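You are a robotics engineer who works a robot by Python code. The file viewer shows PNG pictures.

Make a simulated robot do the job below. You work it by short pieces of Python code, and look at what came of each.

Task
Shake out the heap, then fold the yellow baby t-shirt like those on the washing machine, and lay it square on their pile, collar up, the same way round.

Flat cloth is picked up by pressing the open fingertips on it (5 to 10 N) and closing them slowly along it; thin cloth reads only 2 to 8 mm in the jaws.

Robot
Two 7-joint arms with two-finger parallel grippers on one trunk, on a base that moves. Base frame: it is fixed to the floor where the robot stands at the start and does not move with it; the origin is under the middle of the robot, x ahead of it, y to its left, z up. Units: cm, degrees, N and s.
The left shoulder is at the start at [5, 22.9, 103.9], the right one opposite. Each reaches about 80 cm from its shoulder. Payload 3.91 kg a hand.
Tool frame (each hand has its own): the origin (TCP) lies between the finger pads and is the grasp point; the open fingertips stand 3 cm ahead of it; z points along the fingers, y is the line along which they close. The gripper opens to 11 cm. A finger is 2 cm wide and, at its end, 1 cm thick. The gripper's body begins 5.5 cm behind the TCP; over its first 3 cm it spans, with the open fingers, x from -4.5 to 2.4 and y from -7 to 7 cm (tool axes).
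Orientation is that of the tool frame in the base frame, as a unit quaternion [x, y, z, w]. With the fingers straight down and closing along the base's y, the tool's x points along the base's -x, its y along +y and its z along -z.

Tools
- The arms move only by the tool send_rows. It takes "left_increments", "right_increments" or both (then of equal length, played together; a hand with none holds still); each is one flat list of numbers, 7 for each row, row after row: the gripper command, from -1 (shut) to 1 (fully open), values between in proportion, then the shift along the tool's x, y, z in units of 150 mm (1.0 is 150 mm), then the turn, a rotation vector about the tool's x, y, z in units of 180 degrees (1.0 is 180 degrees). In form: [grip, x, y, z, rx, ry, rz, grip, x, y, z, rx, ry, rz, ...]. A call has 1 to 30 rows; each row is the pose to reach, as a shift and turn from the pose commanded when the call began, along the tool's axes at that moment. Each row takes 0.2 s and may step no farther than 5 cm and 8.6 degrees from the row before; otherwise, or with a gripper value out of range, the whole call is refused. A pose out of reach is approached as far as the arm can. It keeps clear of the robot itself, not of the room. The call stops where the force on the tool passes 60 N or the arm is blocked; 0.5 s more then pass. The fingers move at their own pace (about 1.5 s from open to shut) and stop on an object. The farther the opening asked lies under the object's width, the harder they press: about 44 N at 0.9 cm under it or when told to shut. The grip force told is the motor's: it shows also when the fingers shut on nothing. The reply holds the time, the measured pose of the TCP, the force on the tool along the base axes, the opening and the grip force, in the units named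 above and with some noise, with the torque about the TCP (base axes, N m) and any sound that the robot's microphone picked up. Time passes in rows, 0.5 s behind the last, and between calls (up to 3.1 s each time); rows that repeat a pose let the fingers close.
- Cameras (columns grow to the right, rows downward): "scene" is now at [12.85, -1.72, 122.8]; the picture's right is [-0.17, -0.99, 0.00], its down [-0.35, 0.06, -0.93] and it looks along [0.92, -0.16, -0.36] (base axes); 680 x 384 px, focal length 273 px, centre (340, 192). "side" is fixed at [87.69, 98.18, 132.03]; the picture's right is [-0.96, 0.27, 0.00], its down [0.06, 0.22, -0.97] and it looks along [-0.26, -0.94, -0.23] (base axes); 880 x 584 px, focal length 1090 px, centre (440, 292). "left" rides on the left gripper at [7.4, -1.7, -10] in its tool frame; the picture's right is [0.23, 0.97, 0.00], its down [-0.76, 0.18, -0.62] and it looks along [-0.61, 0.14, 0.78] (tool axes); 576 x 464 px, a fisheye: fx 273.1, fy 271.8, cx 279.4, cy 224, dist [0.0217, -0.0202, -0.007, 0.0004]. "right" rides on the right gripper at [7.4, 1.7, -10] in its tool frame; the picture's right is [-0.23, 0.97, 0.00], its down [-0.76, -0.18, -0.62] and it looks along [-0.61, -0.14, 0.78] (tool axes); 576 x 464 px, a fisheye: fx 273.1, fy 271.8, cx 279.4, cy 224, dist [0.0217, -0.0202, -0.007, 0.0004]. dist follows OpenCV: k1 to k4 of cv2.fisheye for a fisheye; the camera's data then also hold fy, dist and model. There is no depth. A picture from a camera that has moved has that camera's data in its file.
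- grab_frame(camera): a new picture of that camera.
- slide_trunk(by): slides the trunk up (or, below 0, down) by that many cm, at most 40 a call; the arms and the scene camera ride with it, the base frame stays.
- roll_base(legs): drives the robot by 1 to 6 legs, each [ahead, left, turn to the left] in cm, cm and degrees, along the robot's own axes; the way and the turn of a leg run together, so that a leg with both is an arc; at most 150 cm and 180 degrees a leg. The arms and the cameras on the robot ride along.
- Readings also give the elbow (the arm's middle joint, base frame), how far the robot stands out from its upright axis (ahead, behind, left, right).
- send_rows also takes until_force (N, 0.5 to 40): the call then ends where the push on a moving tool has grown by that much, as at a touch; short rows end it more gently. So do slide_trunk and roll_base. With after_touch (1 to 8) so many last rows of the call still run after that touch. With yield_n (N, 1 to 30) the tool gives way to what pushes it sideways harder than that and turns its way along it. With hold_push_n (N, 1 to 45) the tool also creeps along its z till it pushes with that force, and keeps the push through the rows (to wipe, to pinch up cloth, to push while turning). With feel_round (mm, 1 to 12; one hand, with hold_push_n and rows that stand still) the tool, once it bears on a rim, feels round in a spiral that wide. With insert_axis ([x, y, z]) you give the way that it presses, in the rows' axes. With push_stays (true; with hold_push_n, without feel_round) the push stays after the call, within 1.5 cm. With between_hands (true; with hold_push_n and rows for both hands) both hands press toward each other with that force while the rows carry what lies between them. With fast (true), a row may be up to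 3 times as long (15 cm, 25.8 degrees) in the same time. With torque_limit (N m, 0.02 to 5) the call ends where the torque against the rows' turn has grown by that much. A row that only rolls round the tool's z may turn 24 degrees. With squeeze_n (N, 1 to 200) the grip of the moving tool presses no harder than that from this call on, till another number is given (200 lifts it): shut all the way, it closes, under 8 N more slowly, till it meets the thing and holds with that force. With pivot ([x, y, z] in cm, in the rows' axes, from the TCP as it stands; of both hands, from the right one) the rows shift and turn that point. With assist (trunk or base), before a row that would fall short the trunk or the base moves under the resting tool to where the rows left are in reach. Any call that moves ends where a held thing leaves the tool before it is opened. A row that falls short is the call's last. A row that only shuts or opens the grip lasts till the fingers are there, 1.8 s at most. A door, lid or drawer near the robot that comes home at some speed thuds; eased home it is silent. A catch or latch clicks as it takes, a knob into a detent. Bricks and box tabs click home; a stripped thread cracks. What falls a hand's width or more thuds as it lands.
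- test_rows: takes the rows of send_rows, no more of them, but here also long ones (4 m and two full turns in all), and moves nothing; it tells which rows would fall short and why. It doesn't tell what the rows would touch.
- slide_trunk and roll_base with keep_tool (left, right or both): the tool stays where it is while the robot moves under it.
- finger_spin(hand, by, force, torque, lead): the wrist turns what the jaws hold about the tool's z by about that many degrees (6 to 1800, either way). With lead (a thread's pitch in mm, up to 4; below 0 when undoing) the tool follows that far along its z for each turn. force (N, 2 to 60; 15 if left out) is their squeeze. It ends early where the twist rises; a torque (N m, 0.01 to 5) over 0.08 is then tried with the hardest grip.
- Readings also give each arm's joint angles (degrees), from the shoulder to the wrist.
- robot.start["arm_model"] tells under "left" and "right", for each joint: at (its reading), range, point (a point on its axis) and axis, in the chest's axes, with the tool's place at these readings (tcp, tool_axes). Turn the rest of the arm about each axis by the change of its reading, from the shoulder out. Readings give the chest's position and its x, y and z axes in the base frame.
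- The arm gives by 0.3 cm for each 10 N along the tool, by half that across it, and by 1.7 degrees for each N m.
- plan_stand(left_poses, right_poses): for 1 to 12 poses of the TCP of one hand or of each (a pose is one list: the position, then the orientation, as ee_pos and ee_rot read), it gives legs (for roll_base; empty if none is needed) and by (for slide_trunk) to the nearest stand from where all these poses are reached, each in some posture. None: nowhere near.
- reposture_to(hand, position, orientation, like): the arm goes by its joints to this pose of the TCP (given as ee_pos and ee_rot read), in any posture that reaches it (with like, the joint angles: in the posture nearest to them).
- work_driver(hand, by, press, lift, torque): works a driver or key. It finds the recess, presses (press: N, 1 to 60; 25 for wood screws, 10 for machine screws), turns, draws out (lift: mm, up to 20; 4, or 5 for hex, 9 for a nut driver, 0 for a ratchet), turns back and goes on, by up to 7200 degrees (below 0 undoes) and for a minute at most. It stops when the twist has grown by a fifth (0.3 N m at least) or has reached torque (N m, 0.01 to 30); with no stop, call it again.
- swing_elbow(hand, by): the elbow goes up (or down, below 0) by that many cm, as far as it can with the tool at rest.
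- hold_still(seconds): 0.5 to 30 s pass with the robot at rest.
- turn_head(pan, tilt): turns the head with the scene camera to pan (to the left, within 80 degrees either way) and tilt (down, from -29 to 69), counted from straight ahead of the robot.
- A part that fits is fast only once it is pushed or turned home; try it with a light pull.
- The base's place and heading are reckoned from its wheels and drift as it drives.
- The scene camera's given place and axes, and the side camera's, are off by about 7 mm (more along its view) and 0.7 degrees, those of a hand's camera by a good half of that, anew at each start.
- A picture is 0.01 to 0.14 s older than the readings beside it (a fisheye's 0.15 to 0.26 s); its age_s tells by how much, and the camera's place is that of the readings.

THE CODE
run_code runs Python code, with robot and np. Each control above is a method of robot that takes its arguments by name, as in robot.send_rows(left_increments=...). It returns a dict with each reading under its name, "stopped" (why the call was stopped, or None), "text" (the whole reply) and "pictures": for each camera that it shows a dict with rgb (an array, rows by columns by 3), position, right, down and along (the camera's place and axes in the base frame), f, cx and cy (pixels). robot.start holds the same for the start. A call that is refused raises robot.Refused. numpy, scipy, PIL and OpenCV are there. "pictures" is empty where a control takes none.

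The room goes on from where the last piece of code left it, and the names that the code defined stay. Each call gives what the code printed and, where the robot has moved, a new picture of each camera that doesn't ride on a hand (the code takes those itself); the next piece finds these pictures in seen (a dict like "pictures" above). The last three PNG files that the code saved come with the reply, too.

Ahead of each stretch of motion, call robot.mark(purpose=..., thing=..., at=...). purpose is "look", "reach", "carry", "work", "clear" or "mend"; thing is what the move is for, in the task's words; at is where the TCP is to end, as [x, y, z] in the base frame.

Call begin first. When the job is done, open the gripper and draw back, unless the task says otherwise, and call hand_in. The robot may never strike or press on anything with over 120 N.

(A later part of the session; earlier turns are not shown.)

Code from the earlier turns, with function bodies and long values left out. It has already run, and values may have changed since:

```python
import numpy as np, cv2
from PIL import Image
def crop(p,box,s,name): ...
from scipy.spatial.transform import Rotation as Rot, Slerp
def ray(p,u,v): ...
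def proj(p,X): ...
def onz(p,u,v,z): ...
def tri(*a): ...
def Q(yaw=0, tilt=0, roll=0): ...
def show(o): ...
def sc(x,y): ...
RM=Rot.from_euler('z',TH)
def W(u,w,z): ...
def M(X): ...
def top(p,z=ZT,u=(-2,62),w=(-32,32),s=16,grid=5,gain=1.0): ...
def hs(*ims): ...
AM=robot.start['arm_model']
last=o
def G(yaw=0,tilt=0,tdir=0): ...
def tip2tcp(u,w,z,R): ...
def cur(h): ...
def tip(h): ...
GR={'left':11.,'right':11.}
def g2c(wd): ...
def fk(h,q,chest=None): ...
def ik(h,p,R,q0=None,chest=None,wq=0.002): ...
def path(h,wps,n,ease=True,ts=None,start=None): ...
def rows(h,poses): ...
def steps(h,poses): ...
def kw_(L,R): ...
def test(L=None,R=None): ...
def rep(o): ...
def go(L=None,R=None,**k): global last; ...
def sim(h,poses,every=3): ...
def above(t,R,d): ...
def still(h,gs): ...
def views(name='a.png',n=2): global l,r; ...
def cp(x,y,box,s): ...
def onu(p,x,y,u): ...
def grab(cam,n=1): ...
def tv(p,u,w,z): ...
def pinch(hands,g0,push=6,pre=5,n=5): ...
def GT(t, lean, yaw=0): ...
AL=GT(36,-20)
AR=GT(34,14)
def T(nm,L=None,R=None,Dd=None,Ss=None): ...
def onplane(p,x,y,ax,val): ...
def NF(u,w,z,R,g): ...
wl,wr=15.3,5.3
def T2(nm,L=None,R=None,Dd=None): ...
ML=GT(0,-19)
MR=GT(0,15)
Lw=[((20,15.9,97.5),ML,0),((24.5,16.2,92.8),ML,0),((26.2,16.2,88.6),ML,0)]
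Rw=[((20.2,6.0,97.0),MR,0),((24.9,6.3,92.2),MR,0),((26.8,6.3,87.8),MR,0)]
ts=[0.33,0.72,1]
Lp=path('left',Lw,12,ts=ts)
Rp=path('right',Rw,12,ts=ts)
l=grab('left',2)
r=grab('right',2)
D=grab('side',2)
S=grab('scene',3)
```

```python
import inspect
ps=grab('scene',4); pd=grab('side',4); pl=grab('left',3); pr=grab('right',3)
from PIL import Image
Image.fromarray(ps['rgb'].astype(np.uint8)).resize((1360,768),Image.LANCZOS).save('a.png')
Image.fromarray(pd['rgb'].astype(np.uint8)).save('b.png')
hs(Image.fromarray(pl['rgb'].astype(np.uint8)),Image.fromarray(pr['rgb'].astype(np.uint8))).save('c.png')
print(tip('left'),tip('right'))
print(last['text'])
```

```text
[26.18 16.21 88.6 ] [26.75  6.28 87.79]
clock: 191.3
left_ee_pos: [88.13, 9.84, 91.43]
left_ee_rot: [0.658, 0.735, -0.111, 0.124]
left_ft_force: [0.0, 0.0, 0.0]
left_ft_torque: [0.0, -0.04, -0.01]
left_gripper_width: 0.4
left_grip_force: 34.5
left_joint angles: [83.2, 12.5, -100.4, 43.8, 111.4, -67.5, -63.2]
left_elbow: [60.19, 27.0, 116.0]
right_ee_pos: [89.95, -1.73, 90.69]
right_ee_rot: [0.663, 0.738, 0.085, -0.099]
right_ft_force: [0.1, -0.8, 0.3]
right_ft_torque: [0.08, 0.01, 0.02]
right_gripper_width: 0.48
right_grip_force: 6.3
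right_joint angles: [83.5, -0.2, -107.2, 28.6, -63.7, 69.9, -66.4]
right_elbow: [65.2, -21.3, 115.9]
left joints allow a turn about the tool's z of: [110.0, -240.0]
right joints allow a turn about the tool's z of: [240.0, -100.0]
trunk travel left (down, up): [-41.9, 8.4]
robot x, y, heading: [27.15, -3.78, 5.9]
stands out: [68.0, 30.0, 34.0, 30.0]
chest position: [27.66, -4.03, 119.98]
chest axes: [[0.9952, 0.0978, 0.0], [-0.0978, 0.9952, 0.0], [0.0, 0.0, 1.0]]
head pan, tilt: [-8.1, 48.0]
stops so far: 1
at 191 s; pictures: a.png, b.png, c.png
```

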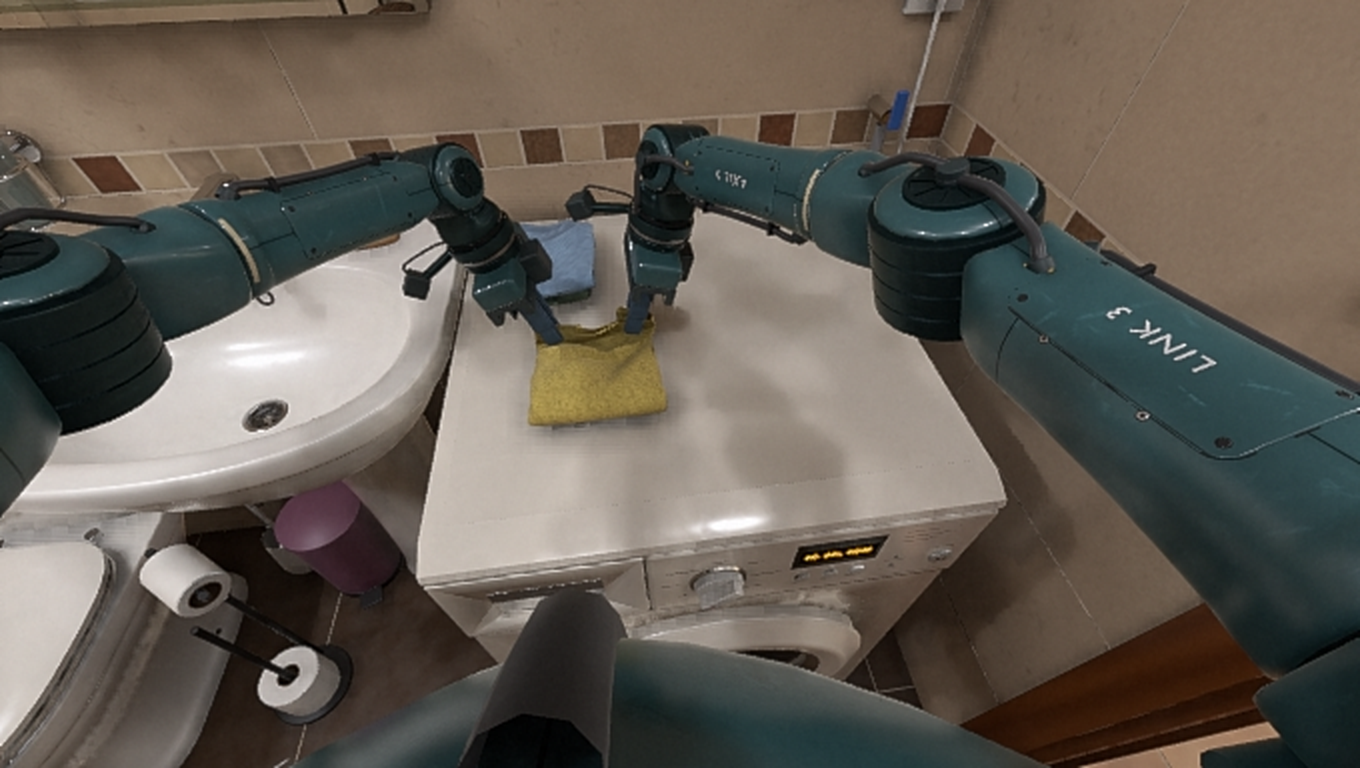

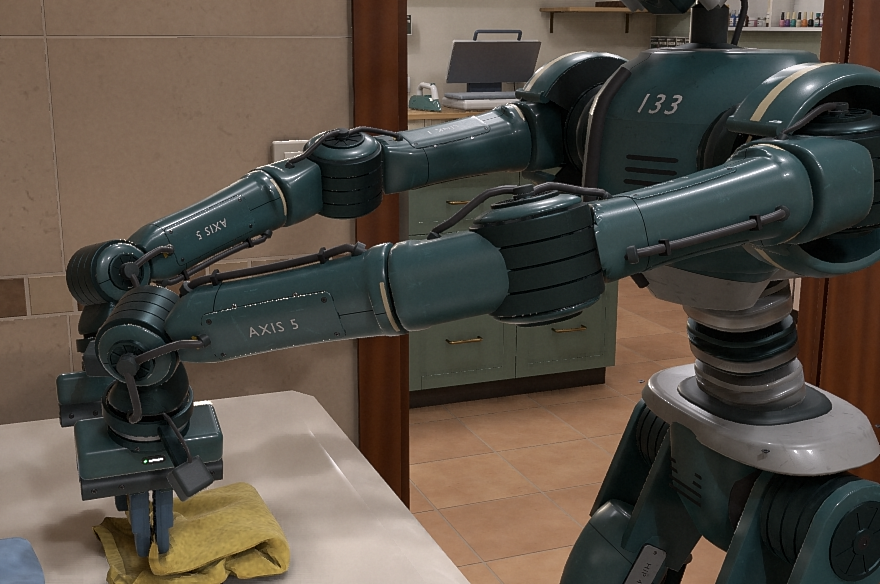

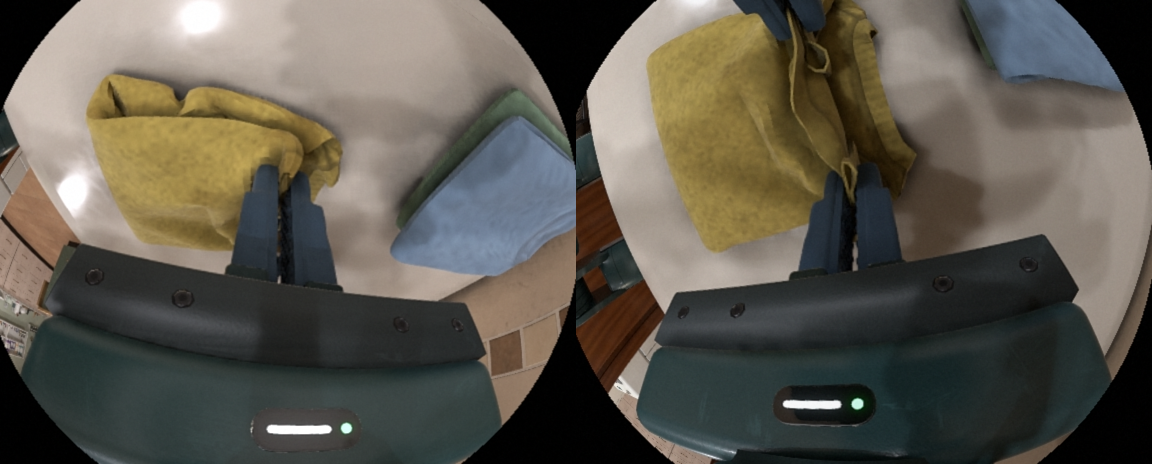

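```python
print(AM['left']['range']); print(GR)
ML=GT(0,-19); MR=GT(0,15)
L=path('left',[((26.6,16.2,88.2),GT(1,-19),0),NF(26.6,16.2,88.2,GT(3,-19),2.2),NF(27.5,16.2,88.7,GT(6,-19),2.2),((27.5,16.8,93.5),GT(10,-17),2.2)],12,ease=False,ts=[2/12,5/12,8/12,1])
Rr=path('right',[((27.1,6.3,87.5),GT(1,15),0),NF(27.0,6.3,87.5,GT(4,15),2.2),NF(27.9,6.3,88.0,GT(7,15),2.2),((27.3,5.0,93.5),GT(9,17),2.2)],12,ease=False,ts=[2/12,5/12,8/12,1])
test(L,Rr); sim('right',Rr); sim('left',L)
# later poses
q=None
for t,tp in [(25,(18,12,93)),(48,(15.5,11.4,87))]:
    R=GT(t,0); q,e,pts=ik('left',tip2tcp(*tp,R),R,q); print(t,tp,round(e,2),q.round(0),M(pts[3]),M(pts[5]))
```

```text
[[-66.0, 170.0], [-23.0, 147.0], [-147.0, 147.0], [2.0, 144.0], [-164.0, 164.0], [-115.0, 115.0], [-172.0, 172.0]]
{'left': np.float64(0.0), 'right': np.float64(0.0)}
steps (np.float64(1.8), np.float64(1.1)) (np.float64(2.1), np.float64(1.0))
every row is in reach
right 2 err 0.00 [  83.    0. -108.   30.  -65.   67.  -66.] elbow [  0.18 -11.76 115.85] wrist [ 26.64   0.6  108.75]
right 5 err 0.00 [  84.    1. -108.   31.  -66.   64.  -66.] elbow [  0.2  -11.85 115.96] wrist [ 26.61   0.6  108.84]
right 8 err 0.00 [  86.    3. -108.   37.  -67.   61.  -63.] elbow [  0.34 -13.41 116.95] wrist [ 26.11   0.31 109.79]
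right 11 err 0.00 [  93.   13. -109.   54.  -68.   59.  -56.] elbow [  0.04 -18.42 120.69] wrist [ 24.01  -1.44 114.28]
left 2 err 0.00 [  83.   12. -100.   42.  111.  -66.  -65.] elbow [  0.23  36.72 115.73] wrist [ 26.32  23.37 109.  ]
left 5 err 0.00 [  83.   11. -100.   40.  110.  -65.  -66.] elbow [  0.29  36.29 115.71] wrist [ 26.62  23.37 109.1 ]
left 8 err 0.00 [  84.   13. -101.   45.  108.  -62.  -63.] elbow [  0.24  37.37 116.55] wrist [ 25.99  23.24 110.1 ]
left 11 err 0.00 [  90.   19. -103.   58.  105.  -61.  -55.] elbow [ -0.21  40.46 119.61] wrist [ 23.84  23.24 114.22]
25 (18, 12, 93) 0.0 [  92.   17. -105.   94.   65.  -71.   -6.] [ -0.04  39.77 120.47] [  8.71  12.01 112.94]
48 (15.5, 11.4, 87) 0.0 [  81.   15. -115.  104.   24.  -78.   21.] [ -0.37  38.76 114.2 ] [ -0.85  11.41 101.72]
at 191 s; pictures: scene, side
```

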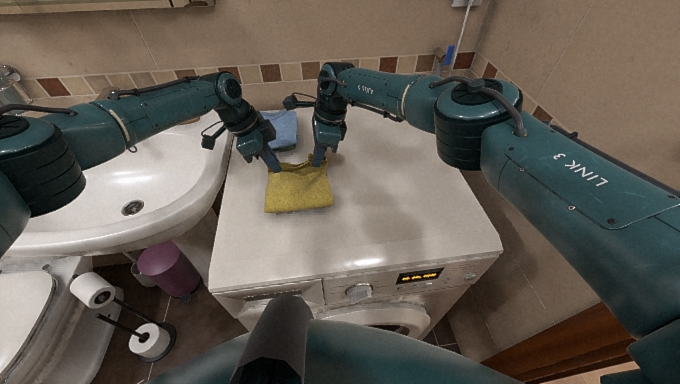

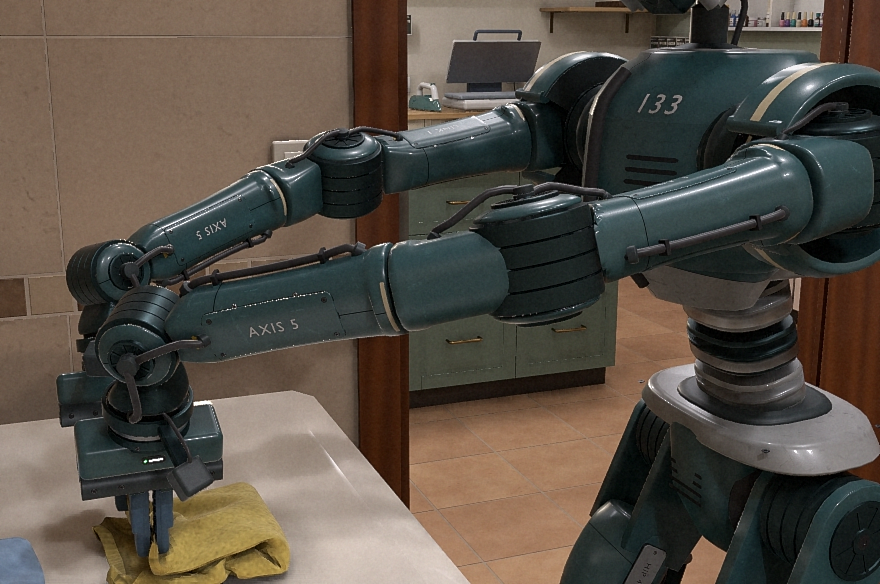

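```python
robot.mark(purpose='clear',thing='yellow baby t-shirt',at=list(map(float,L[-1][0])))
o=go(L,Rr)
ps=grab('scene',4); pd=grab('side',4)
hs(top(ps,87,(8,38),(-3,27),24,gain=1.2), Image.fromarray(pd['rgb']).crop((60,420,340,584)).resize((1120,656),Image.BICUBIC)).save('b.png')
pl=grab('left',3); pr=grab('right',3)
hs(Image.fromarray(pl['rgb']).crop((20,0,440,330)).resize((840,660),Image.BICUBIC),Image.fromarray(pr['rgb']).crop((20,0,440,330)).resize((840,660),Image.BICUBIC)).save('c.png')
```

```text
t 194.3 stopped: None
left tip [27.51 16.83 93.43] F [0.2, -0.3, -0.3] w 2.21 0.0 elbow [ -0.19  40.25 119.9 ] q [91.1, 18.2, -104.6, 58.0, 106.4, -60.7, -55.0]
right tip [27.36  4.94 93.53] F [-0.1, -0.8, 0.5] w 2.16 0.1 elbow [  0.07 -18.5  120.59] q [92.7, 13.0, -108.6, 54.6, -68.8, 59.4, -54.9]
chest [-35.41   9.71 119.86] [67.0, 30.0, 38.0, 35.0] ["left joints allow a turn about the tool's z of: [110.0, -240.0]", "right joints allow a turn about the tool's z of: [240.0, -110.0]", 'stops so far: 1']
at 194 s; pictures: scene, side, b.png, c.png
```

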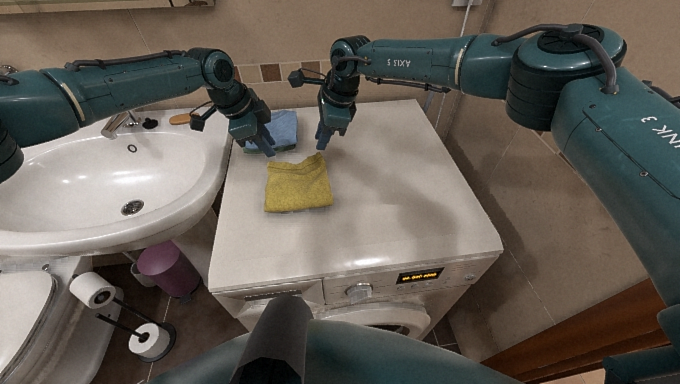

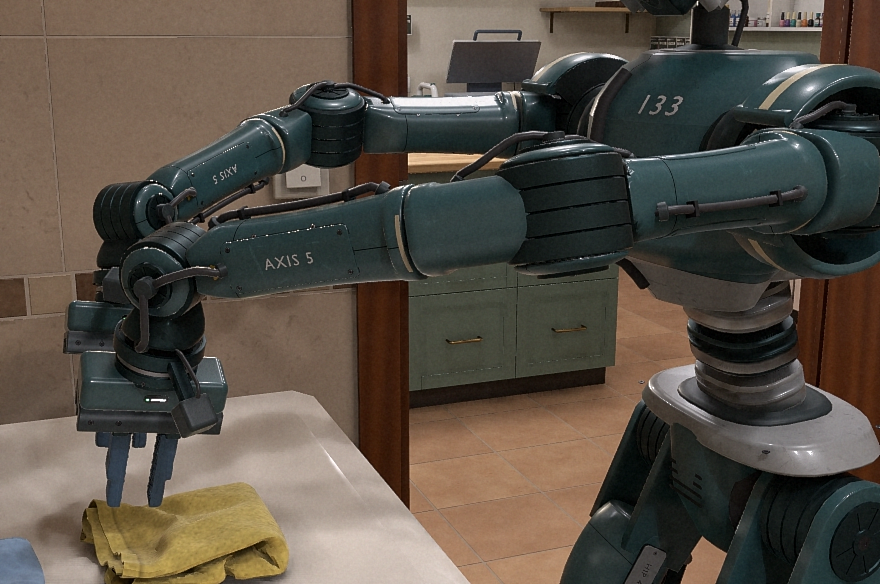

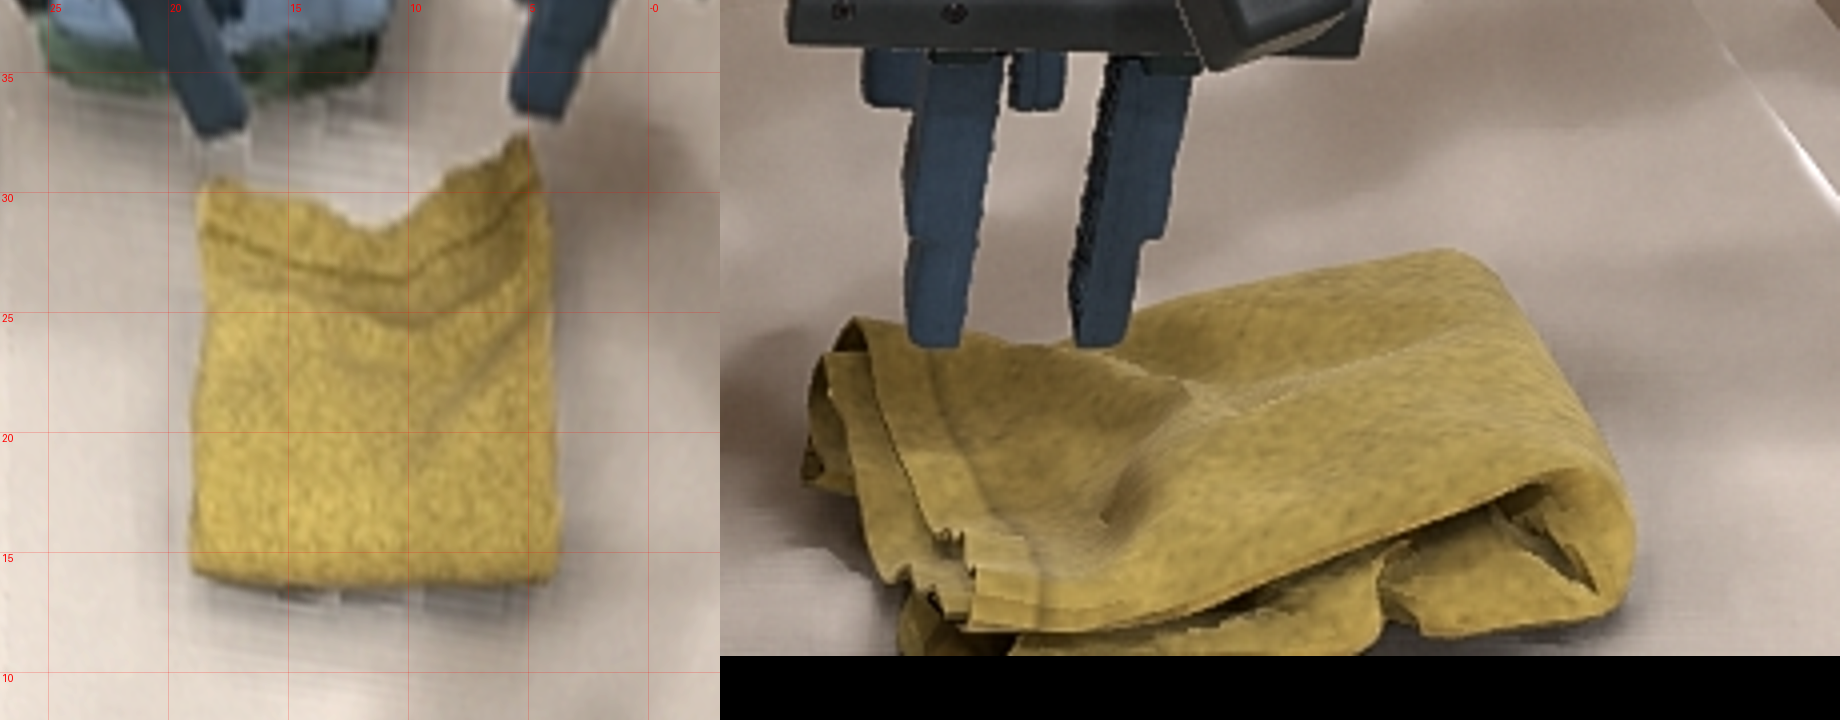

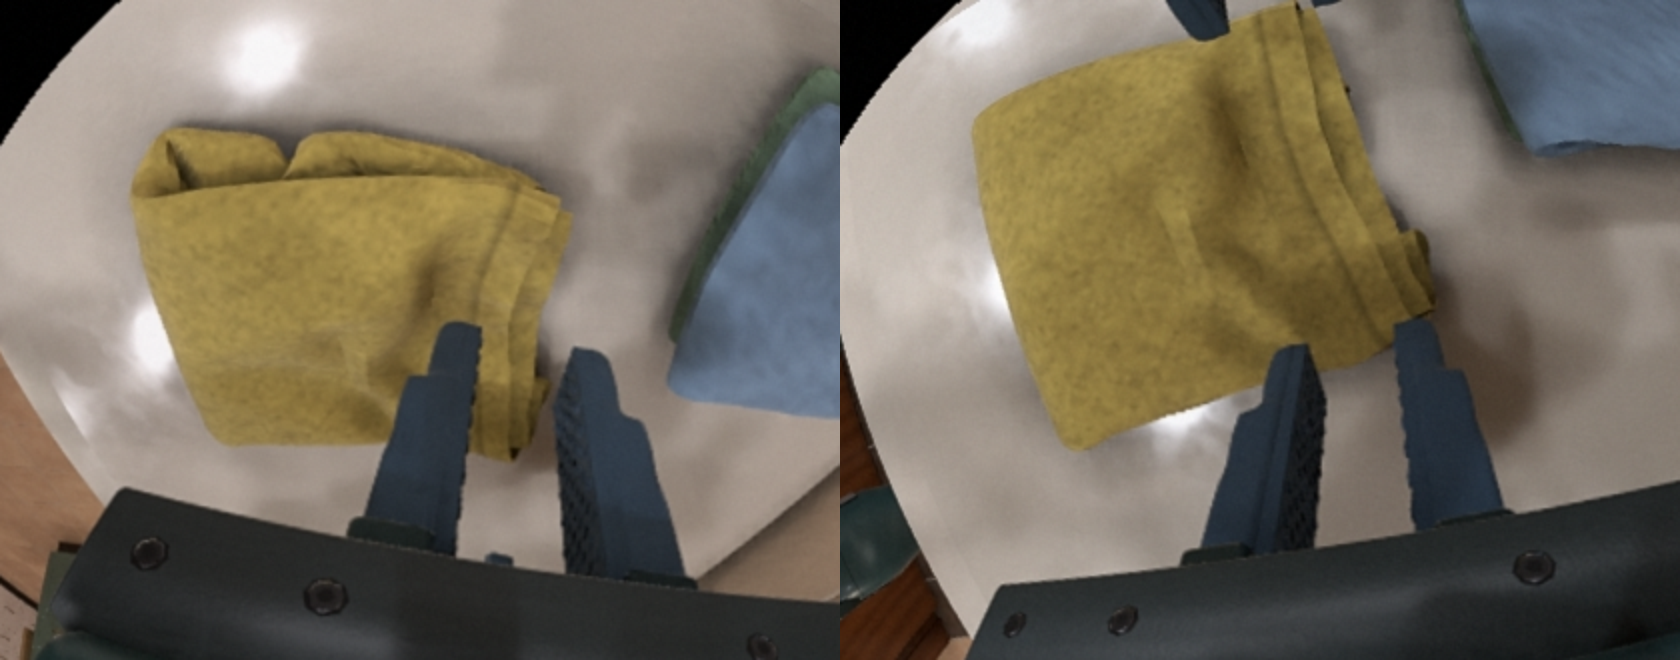

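```python
def onw(p,x,y,w):
    d=RM.inv().apply(ray(p,x,y)); c=M(p['position']); t=(w-c[1])/d[1]; return c+d*t
def sp(x,y): return (60+(x-720)/4,420+y/4)
for nm,(x,y),w in [('roll top L',(1560,460),19),('nose L',(1635,540),19),('bottom L',(1600,620),19),('bottom L2',(1450,637),19),('roll top R',(1450,250),3.8),('hem R',(855,318),4.5),('hem L',(970,600),18.5),('mid L',(1250,580),19)]:
    print(nm,onw(pd,*sp(x,y),w).round(1))
for h in ('left',):
    print(proj(pd,np.array([W(*tip(h))])))
hs(top(pl,87,(8,38),(-3,27),24),top(pr,87,(8,38),(-3,27),24)).save('a.png')
```

```text
roll top L [[44399.   8766.4 26166.9]
 [  -51.1    19.     45.9]]
nose L [[41424.4  8880.4 25222.4]
 [  -51.1    19.     45.9]]
bottom L [[43511.3  8937.3 24433.6]
 [  -51.1    19.     45.9]]
bottom L2 [[52140.7  8875.5 24389.6]
 [  -51.1    19.     45.9]]
roll top R [[57657.4 10028.1 34122.9]
 [  -66.3     3.8    30.7]]
hem R [[216524.1   9805.3  33761.6]
 [   -65.6      4.5     31.4]]
hem L [[134436.9   8712.9  25464. ]
 [   -51.6     18.5     45.4]]
mid L [[69499.1  8735.4 25162.4]
 [  -51.1    19.     45.9]]
[[132.81 500.52]]
at 194 s; pictures: a.png
```

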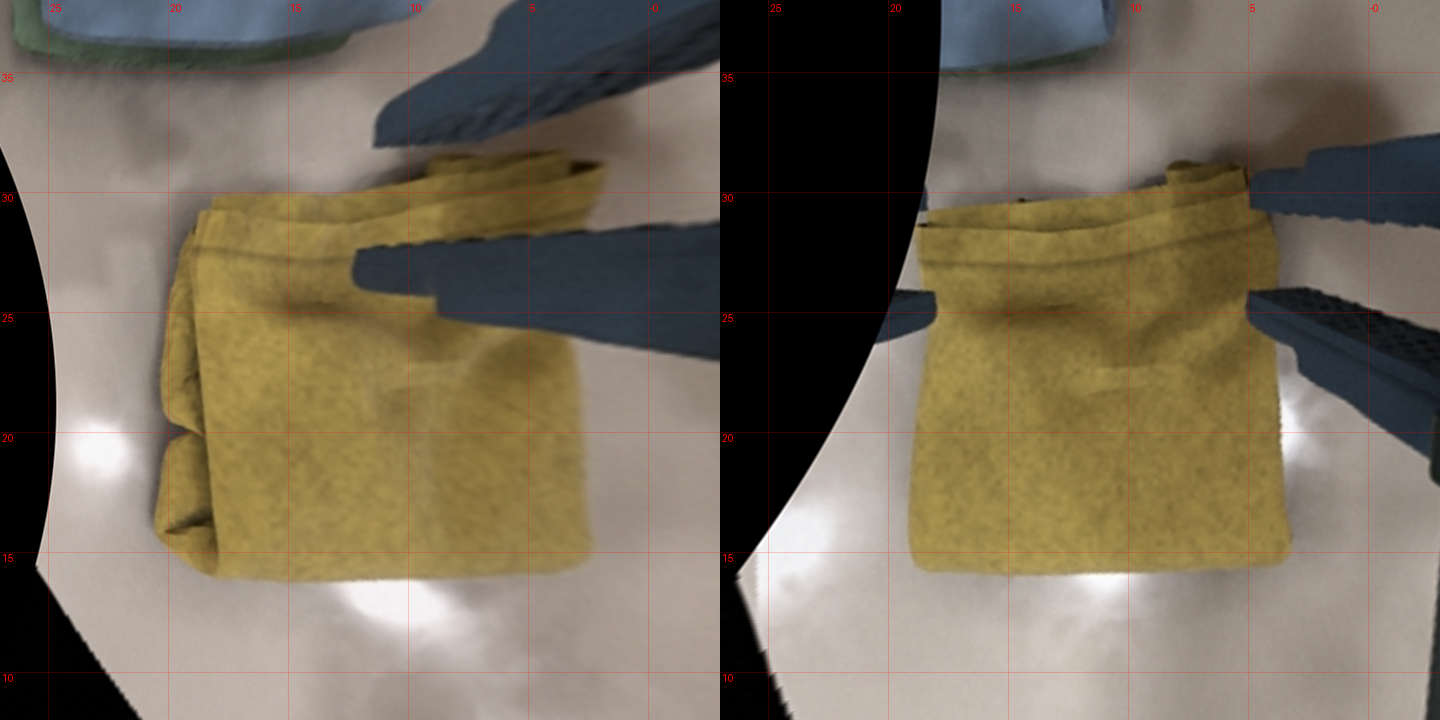

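```python
for nm,(x,y),w in [('roll top L',(1560,460),19),('nose L',(1635,540),19),('bottom L',(1600,620),19),('bottom L2',(1450,637),19),('roll top R',(1450,250),3.8),('hem R',(855,318),4.5),('hem L',(970,600),18.5),('mid L',(1250,580),19)]:
    print(nm,onplane(pd,*sp(x,y),1,w).round(1))
def GF(t,roll,lean=0,yaw=0):
    # fingers forward by t, rolled about the tool's z
    return GT(t,lean,yaw)*Rot.from_euler('z',roll,degrees=True)
for sg in (1,-1):
    q=None; print('sign',sg)
    for t,ro,tp in [(25,0,(18,12,93)),(48,0,(15.5,11.4,87)),(35,0,(18,11.4,97)),(20,30,(20,12,104)),(15,90,(24,14,107)),(25,150,(31,17,108)),(45,180,(40,18,108)),(65,180,(46,18.2,106)),(70,180,(47,18.2,101)),(70,180,(42,18.2,94)),(68,180,(38.5,18.2,90.5))]:
        R=GF(t,sg*ro); q,e,pts=ik('left',tip2tcp(*tp,R),R,q); print(t,ro,tp,round(e,2),q.round(0),M(pts[3]).round(0),M(pts[5]).round(0))
```

```text
roll top L [16.4 19.  89.3]
nose L [14.9 19.  87.1]
bottom L [15.7 19.  85.3]
bottom L2 [19.  19.  85.6]
roll top R [15.7  3.8 87.9]
hem R [30.   4.5 88.7]
hem L [28.9 18.5 88.1]
mid L [23.2 19.  87.7]
sign 1
25 0 (18, 12, 93) 0.0 [  97.   16. -111.   94.   69.  -67.   -4.] [ -0.  39. 123.] [  9.  12. 113.]
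48 0 (15.5, 11.4, 87) 0.0 [  85.   13. -119.  104.   27.  -76.   25.] [  0.  38. 116.] [ -1.  11. 102.]
35 0 (18, 11.4, 97) 0.0 [  96.   18. -105.  101.   56.  -74.    2.] [ -0.  40. 122.] [  5.  11. 115.]
20 30 (20, 12, 104) 0.0 [100.  16. -95.  85.  81. -82. -50.] [ -0.  39. 125.] [ 12.  12. 125.]
15 90 (24, 14, 107) 0.0 [ 101.   13.  -92.   69.   88.  -86. -124.] [ -0.  38. 126.] [ 18.  14. 128.]
25 150 (31, 17, 108) 5.16 [ 115.   14. -118.   76.   90.  -61. -171.] [ -2.  38. 132.] [ 17.  16. 126.]
45 180 (40, 18, 108) 6.57 [ 120.    4. -146.   73.   69.  -30. -171.] [ -2.  33. 134.] [ 19.  18. 119.]
65 180 (46, 18.2, 106) 0.88 [ 104.   -2. -146.   47.   58.  -25. -171.] [  0.  30. 126.] [ 25.  18. 115.]
70 180 (47, 18.2, 101) 0.0 [  93.   -5. -146.   34.   45.  -24. -163.] [  1.  29. 120.] [ 26.  18. 109.]
70 180 (42, 18.2, 94) 0.0 [  91.    0. -144.   52.   21.  -36. -142.] [  1.  31. 119.] [ 21.  18. 102.]
68 180 (38.5, 18.2, 90.5) 0.0 [  91.    2. -144.   61.   18.  -42. -138.] [  1.  32. 119.] [18. 18. 99.]
sign -1
25 0 (18, 12, 93) 0.0 [  97.   16. -111.   94.   69.  -67.   -4.] [ -0.  39. 123.] [  9.  12. 113.]
48 0 (15.5, 11.4, 87) 0.0 [  85.   13. -119.  104.   27.  -76.   25.] [  0.  38. 116.] [ -1.  11. 102.]
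35 0 (18, 11.4, 97) 0.0 [  96.   18. -105.  101.   56.  -74.    2.] [ -0.  40. 122.] [  5.  11. 115.]
20 30 (20, 12, 104) 0.0 [ 98.  16. -92.  85.  79. -84.  10.] [ -0.  39. 124.] [ 12.  12. 125.]
15 90 (24, 14, 107) 0.0 [ 98.  13. -88.  69.  84. -89.  56.] [  0.  38. 124.] [ 18.  14. 128.]
25 150 (31, 17, 108) 0.0 [ 97.  13. -85.  60.  74. -81. 108.] [  0.  38. 123.] [ 22.  17. 128.]
45 180 (40, 18, 108) 0.0 [ 92.  11. -86.  51.  57. -62. 138.] [  1.  36. 121.] [ 24.  18. 124.]
65 180 (46, 18.2, 106) 0.0 [ 85.   7. -90.  43.  32. -41. 154.] [  1.  34. 117.] [ 26.  18. 115.]
70 180 (47, 18.2, 101) 0.0 [ 79.   3. -92.  34.  17. -32. 167.] [  0.  32. 114.] [ 26.  18. 109.]
70 180 (42, 18.2, 94) 0.0 [ 65.  11. -78.  52.  -4. -41. 171.] [ -2.  36. 107.] [ 21.  18. 102.]
68 180 (38.5, 18.2, 90.5) 0.0 [ 59.  14. -76.  61.  -7. -45. 171.] [ -4.  38. 105.] [18. 18. 99.]
at 194 s; pictures: none, as the robot has not moved
```

```python
def tw(wps,h='left'):
    P=[(tip2tcp(*tp,R),R,g) for tp,R,g in wps]
    print(robot.test_rows(**(kw_(P,None) if h=='left' else kw_(None,P)))['text'])
def seq(r0,sg):
    out=[]
    for t,ro,tp in [(48,0,(15.5,11.4,87)),(42,0,(18,11.4,93)),(35,10,(21,11.4,99)),(20,45,(24,12,105)),(15,90,(27,14,108)),(25,140,(32,17,109)),(45,170,(40,18,109)),(65,180,(46,18.2,107)),(70,180,(47,18.2,101)),(70,180,(42,18.2,94)),(68,180,(38,18.2,90.5)),(68,180,(32,18.2,92))]:
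        out.append((tp,GF(t,r0+sg*ro),0))
    return out
print('direct -'); tw([((18,12,94),GF(30,0),3)]+seq(0,-1))
print('direct +'); tw([((18,12,94),GF(30,0),3)]+seq(0,1))
print('prerolled'); tw([((22,14,96),GF(20,60),3),((17,12,95),GF(38,130),3),((13,11.4,91),GF(48,180),3)]+seq(180,-1))
q=None
for tp,R,g in [((22,14,96),GF(20,60),3),((17,12,95),GF(38,130),3),((13,11.4,91),GF(48,180),3)]+seq(180,-1):
    q,e,pts=ik('left',tip2tcp(*tp,R),R,q); print(tp,round(e,2),q.round(0),M(pts[3]).round(0),M(pts[5]).round(0))
```

```text
direct -
every row is in reach
direct +
left hand would fall short: row 7, 8, 9, 10 (row 7: joint 7 at its end (1 is at the shoulder); short by 1.2 cm and 11.0 degrees; another posture of the arm reaches the last pose; with assist the robot looks for a place from which the rows are in reach)
prerolled
every row is in reach
(22, 14, 96) 0.0 [ 103.   15. -115.   82.   86.  -63.  -80.] [ -0.  38. 126.] [ 14.  14. 117.]
(17, 12, 95) 0.0 [ 112.    9. -129.  105.   60.  -57. -108.] [ -1.  36. 130.] [  3.  12. 112.]
(13, 11.4, 91) 0.0 [ 114.   -7. -142.  113.   43.  -61. -126.] [ -2.  28. 131.] [ -3.  11. 106.]
(15.5, 11.4, 87) 0.0 [ 107.   -8. -146.  104.   40.  -59. -126.] [ -1.  27. 127.] [ -1.  11. 102.]
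(18, 11.4, 93) 0.0 [ 117.   -3. -142.  103.   56.  -48. -143.] [ -2.  30. 133.] [  3.  11. 109.]
(21, 11.4, 99) 0.0 [ 120.    4. -133.   95.   79.  -48. -163.] [ -3.  33. 134.] [  8.  11. 117.]
(24, 12, 105) 0.0 [ 116.    8. -121.   73.  106.  -64. -164.] [ -2.  35. 133.] [ 16.  12. 126.]
(27, 14, 108) 0.0 [ 115.    5. -121.   57.  116.  -72. -135.] [ -2.  33. 132.] [ 21.  14. 129.]
(32, 17, 109) 0.0 [ 117.    6. -128.   55.  115.  -61.  -87.] [ -2.  34. 133.] [ 23.  17. 129.]
(40, 18, 109) 0.0 [ 114.    2. -137.   51.  104.  -40.  -48.] [ -1.  32. 131.] [ 24.  18. 125.]
(46, 18.2, 107) 0.0 [ 103.   -1. -142.   43.   65.  -26.   -4.] [  0.  31. 126.] [ 26.  18. 116.]
(47, 18.2, 101) 0.0 [  93.   -4. -143.   34.   43.  -24.   16.] [  1.  29. 120.] [ 26.  18. 109.]
(42, 18.2, 94) 0.0 [  91.    2. -141.   52.   20.  -37.   36.] [  1.  32. 119.] [ 21.  18. 102.]
(38, 18.2, 90.5) 0.0 [  90.    4. -141.   62.   16.  -44.   40.] [  1.  33. 119.] [18. 18. 99.]
(32, 18.2, 92) 0.0 [  97.    9. -141.   83.   14.  -56.   43.] [  1.  36. 122.] [ 12.  18. 100.]
at 194 s; pictures: scene, side
```

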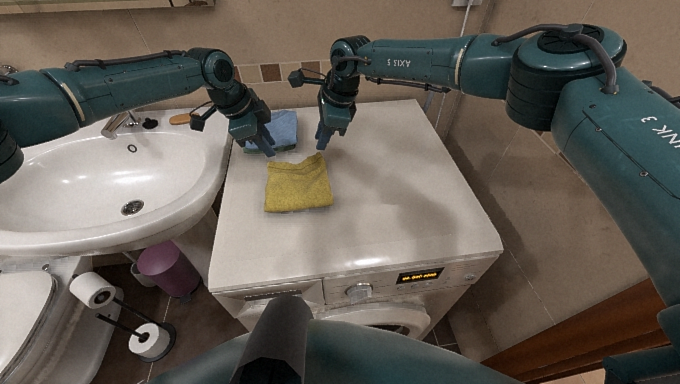

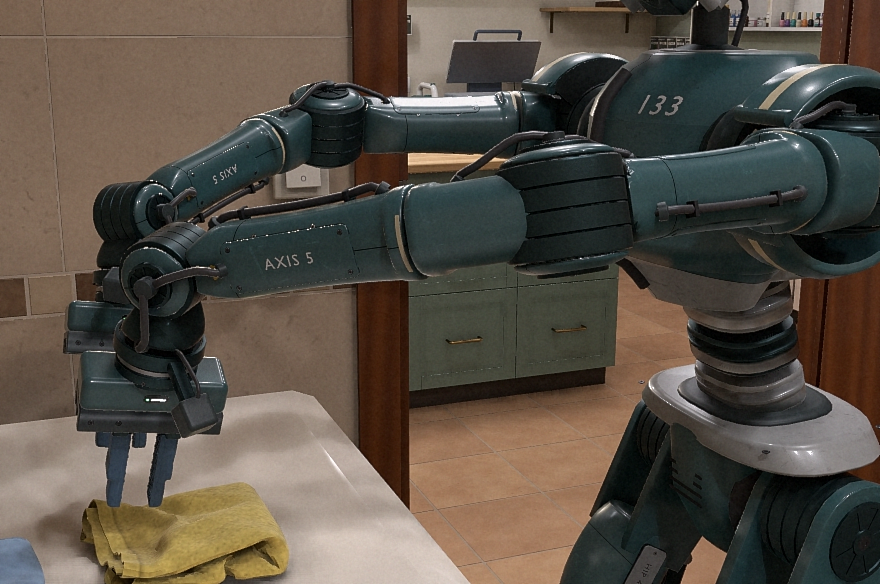

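```python
TG=48; RG=GT(TG,0)
L=path('left',[((22,14.5,95),GT(22,-10),3.5),((16,12.2,94.3),GT(38,-3),5.0),NF(11.8,11.35,88.3,RG,5.5)],18)
RP=G(15,12,35)
Rr=path('right',[((24,-3,96),G(-55,12,40),2.2),((19,-10,97),RP,2.2)],18)
test(L,Rr); sim('right',Rr,6)
tw([((18,12,94),GF(30,0),3)]+seq(0,-1)[:8]+[((47,18.2,101),GF(70,-180,0,8),0),((38,18.2,90.5),GF(68,-180,0,8),0),((38,18.2,90.5),GF(68,-180,0,-8),0),((47,18.2,101),GF(70,-180,0,-8),0)])
```

```text
steps (np.float64(1.5), np.float64(2.9)) (np.float64(1.9), np.float64(7.4))
every row is in reach
right 5 err 0.00 [  99.   24. -111.   70.  -75.   64.  -78.] elbow [ -1.75 -24.13 123.79] wrist [ 21.04  -5.64 117.3 ]
right 11 err 0.00 [ 102.   36. -111.   84.  -80.   65. -119.] elbow [ -4.85 -29.96 124.66] wrist [ 17.39 -10.75 118.32]
right 17 err 0.00 [ 103.   41. -111.   90.  -83.   66. -148.] elbow [ -6.57 -32.35 124.68] wrist [ 15.26 -12.62 118.52]
every row is in reach
at 194 s; pictures: scene, side
```

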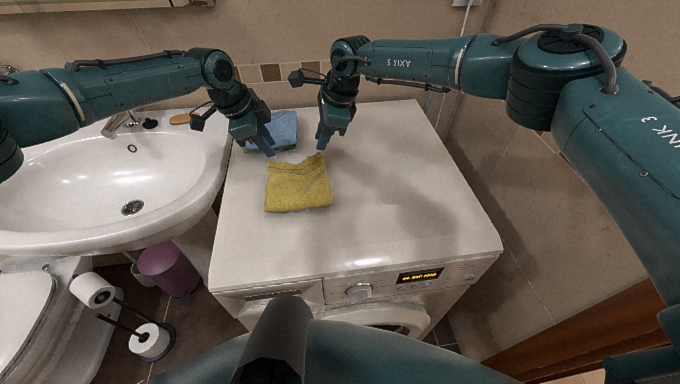

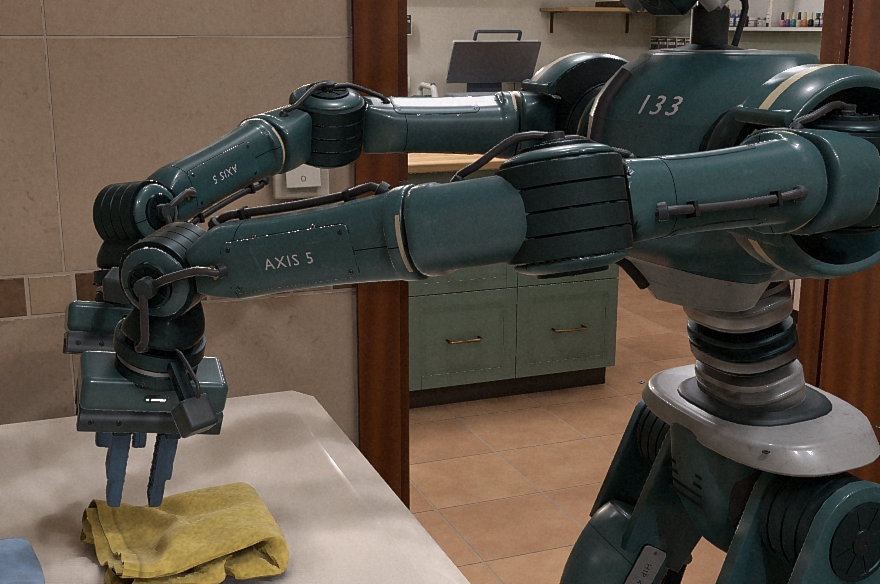

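```python
robot.mark(purpose='reach',thing='yellow baby t-shirt',at=list(map(float,L[-1][0])))
o=go(L,Rr)
ps=grab('scene',4); pd=grab('side',4); pl=grab('left',3); pr=grab('right',3)
hs(top(ps,87,(5,35),(-3,27),20,gain=1.2), Image.fromarray(pd['rgb']).crop((80,400,400,584)).resize((1280,736),Image.BICUBIC)).save('b.png')
hs(Image.fromarray(pl['rgb']).crop((60,0,516,360)).resize((912,720),Image.BICUBIC),Image.fromarray(pr['rgb']).crop((0,0,456,360)).resize((912,720),Image.BICUBIC)).save('c.png')
```

```text
t 198.3 stopped: None
left tip [13.63 11.43 90.33] F [-0.7, 0.5, -0.4] w 5.46 0.0 elbow [  0.46  35.93 122.6 ] q [97.1, 9.6, -126.2, 111.5, 34.4, -74.5, 34.1]
right tip [18.97 -9.99 97.07] F [0.3, -0.4, 0.2] w 2.16 0.1 elbow [ -6.52 -32.31 124.61] q [102.8, 41.0, -111.0, 90.0, -82.3, 66.1, -148.6]
chest [-35.42   9.73 119.9 ] [58.0, 30.0, 33.0, 49.0] ["left joints allow a turn about the tool's z of: [230.0, -220.0]", "right joints allow a turn about the tool's z of: [330.0, -20.0]", 'stops so far: 1']
at 198 s; pictures: scene, side, b.png, c.png
```

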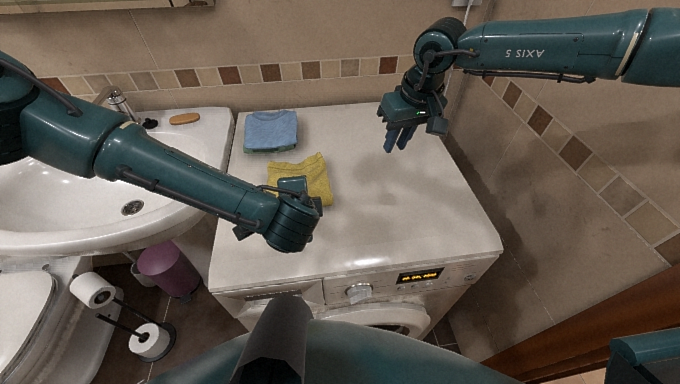

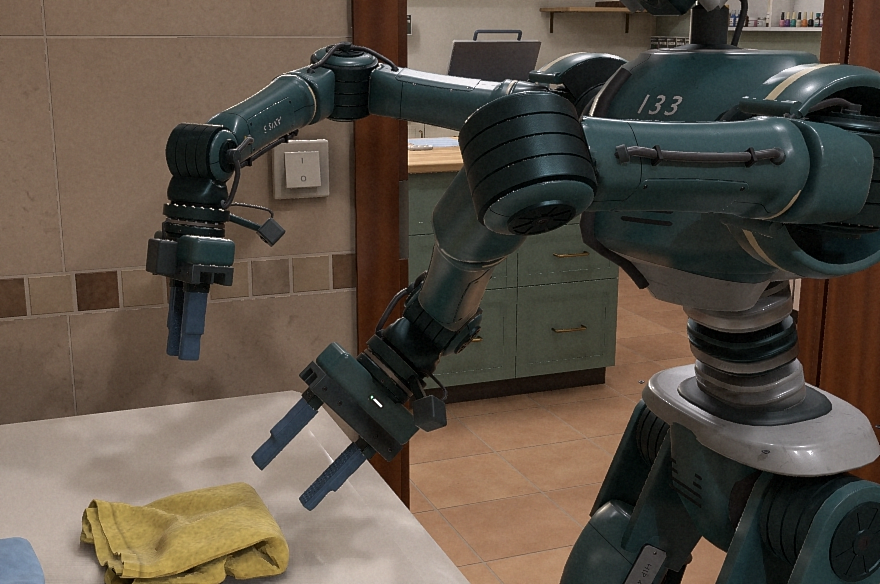

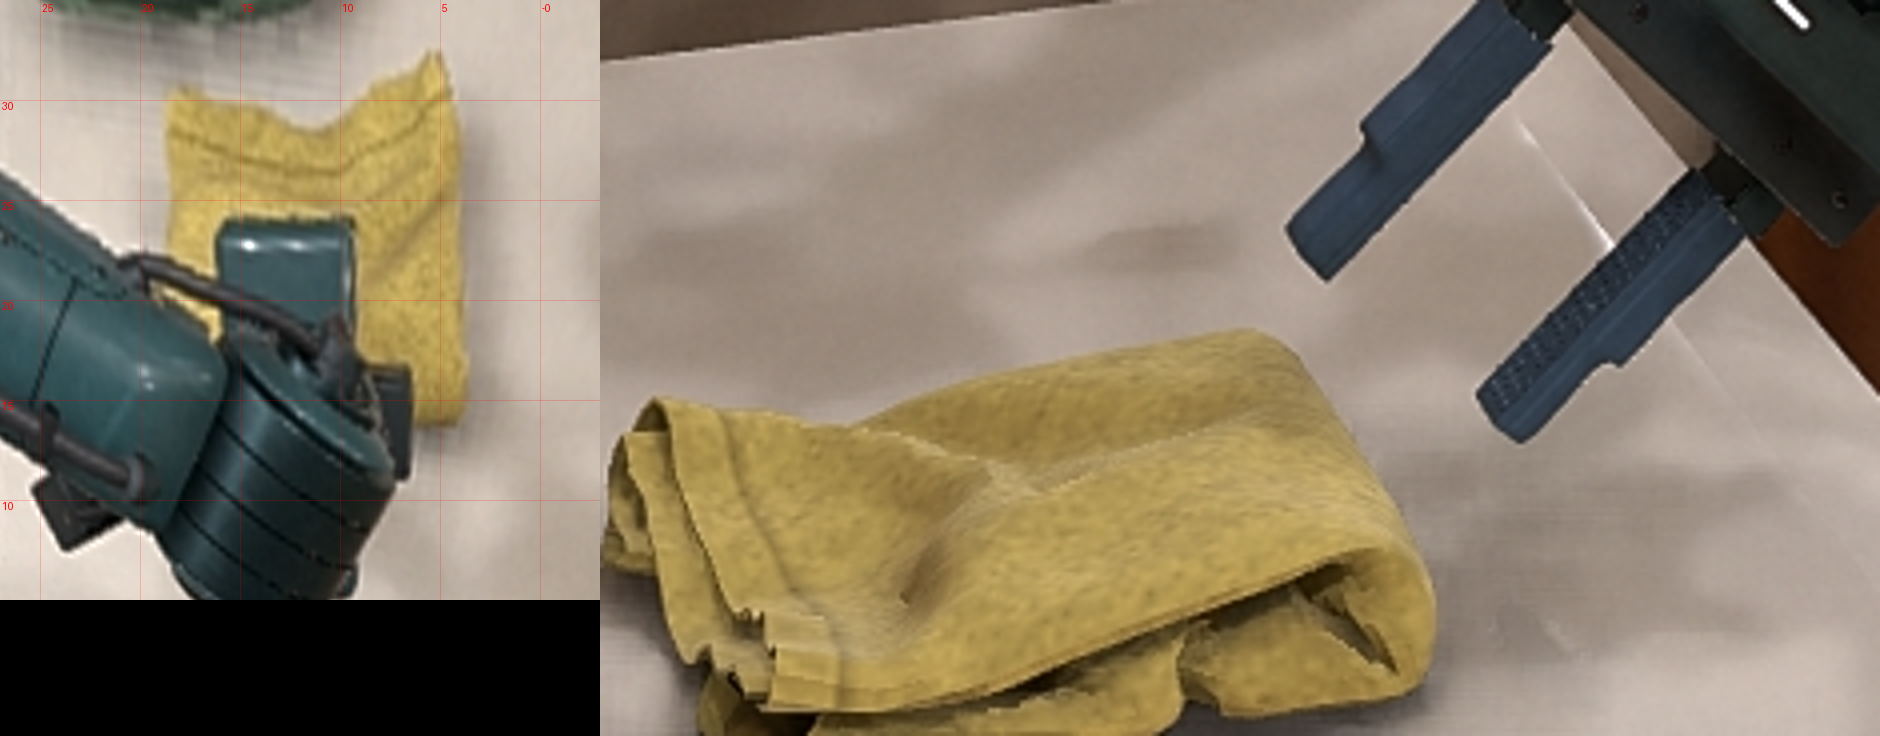

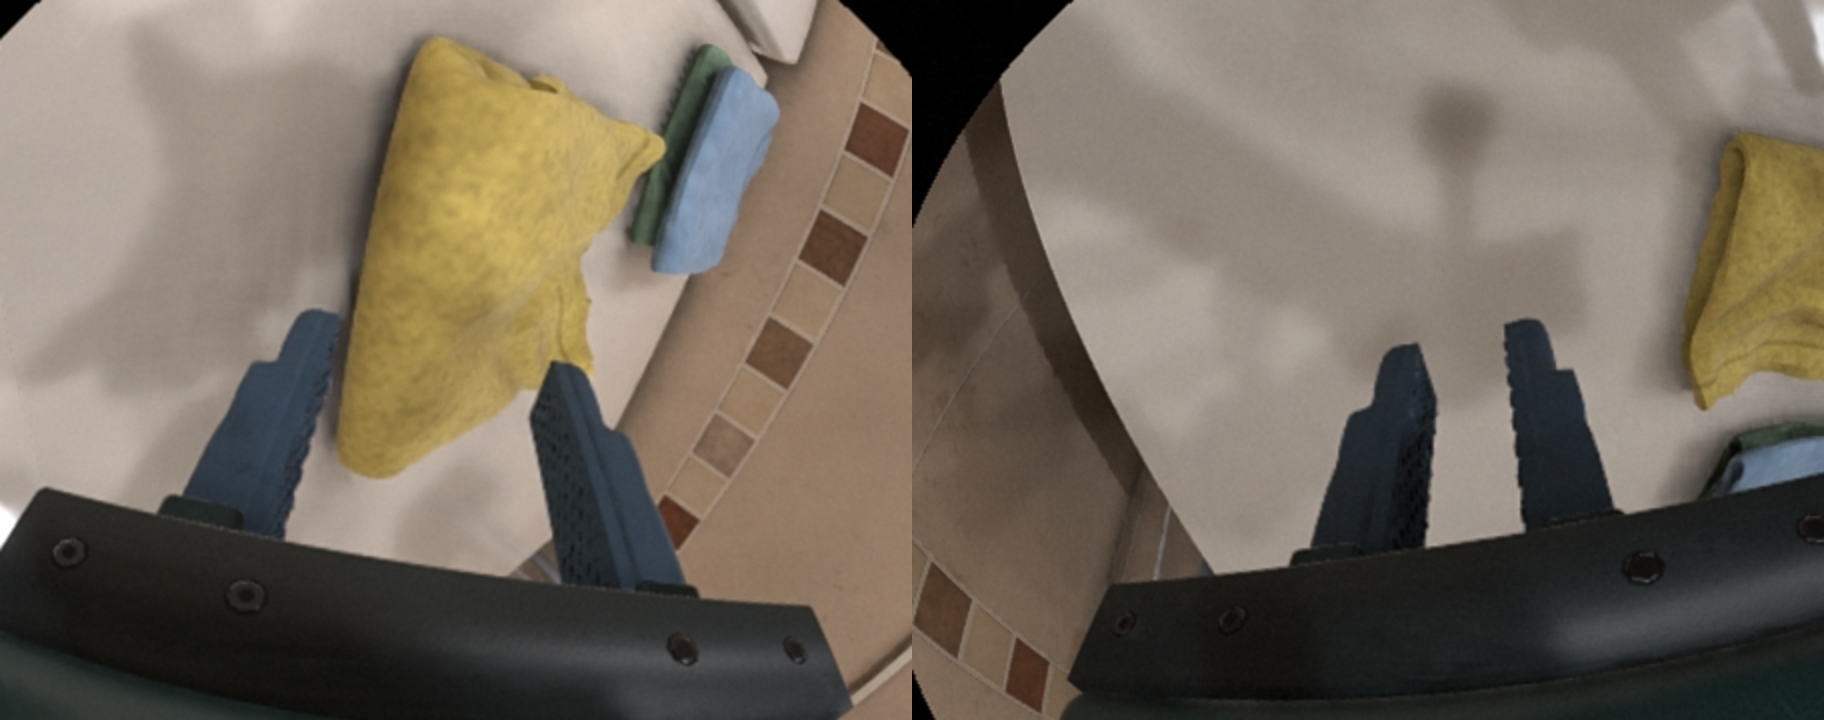

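```python
yv=RM.inv().apply(RG.apply([0,1,0.])); print(yv)
a=path('left',[NF(12.6,11.35,86.5,RG,5.5),NF(15.0,11.35,86.4,RG,5.3)],7)
st=(a[-1][0],a[-1][1],a[-1][2])
c_end=NF(15.4,11.35,86.4,RG,1.6)
b=path('left',[c_end,(c_end[0]+np.array([0.1,0,-0.1]),RG,0)],9,ease=False,ts=[7/9,1],start=st)
L=a+b+[b[-1]]
test(L)
robot.mark(purpose='reach',thing='yellow baby t-shirt',at=list(map(float,L[-1][0])))
o=go(L,until_force=6)
pd=grab('side',4); pl=grab('left',3)
hs(Image.fromarray(pl['rgb']).crop((60,0,516,360)).resize((912,720),Image.BICUBIC), Image.fromarray(pd['rgb']).crop((80,404,340,584)).resize((1040,720),Image.BICUBIC)).save('b.png')
```

```text
[0.67 0.   0.74]
steps (np.float64(0.9), np.float64(0.3)) None
every row is in reach
t 203.4 stopped: None
left tip [16.02 11.31 86.95] F [-0.8, 0.5, 0.2] w 0.45 44.3 elbow [  0.67  35.21 119.8 ] q [92.2, 8.2, -127.5, 103.2, 31.7, -71.2, 32.5]
right tip [ 18.98 -10.01  97.05] F [0.1, -0.3, 0.2] w 2.16 0.0 elbow [ -6.52 -32.31 124.61] q [102.8, 41.0, -110.9, 90.0, -82.2, 66.2, -148.5]
chest [-35.41   9.7  119.83] [58.0, 30.0, 32.0, 49.0] ["left joints allow a turn about the tool's z of: [220.0, -220.0]", 'stops so far: 1']
at 203 s; pictures: scene, side, b.png
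```

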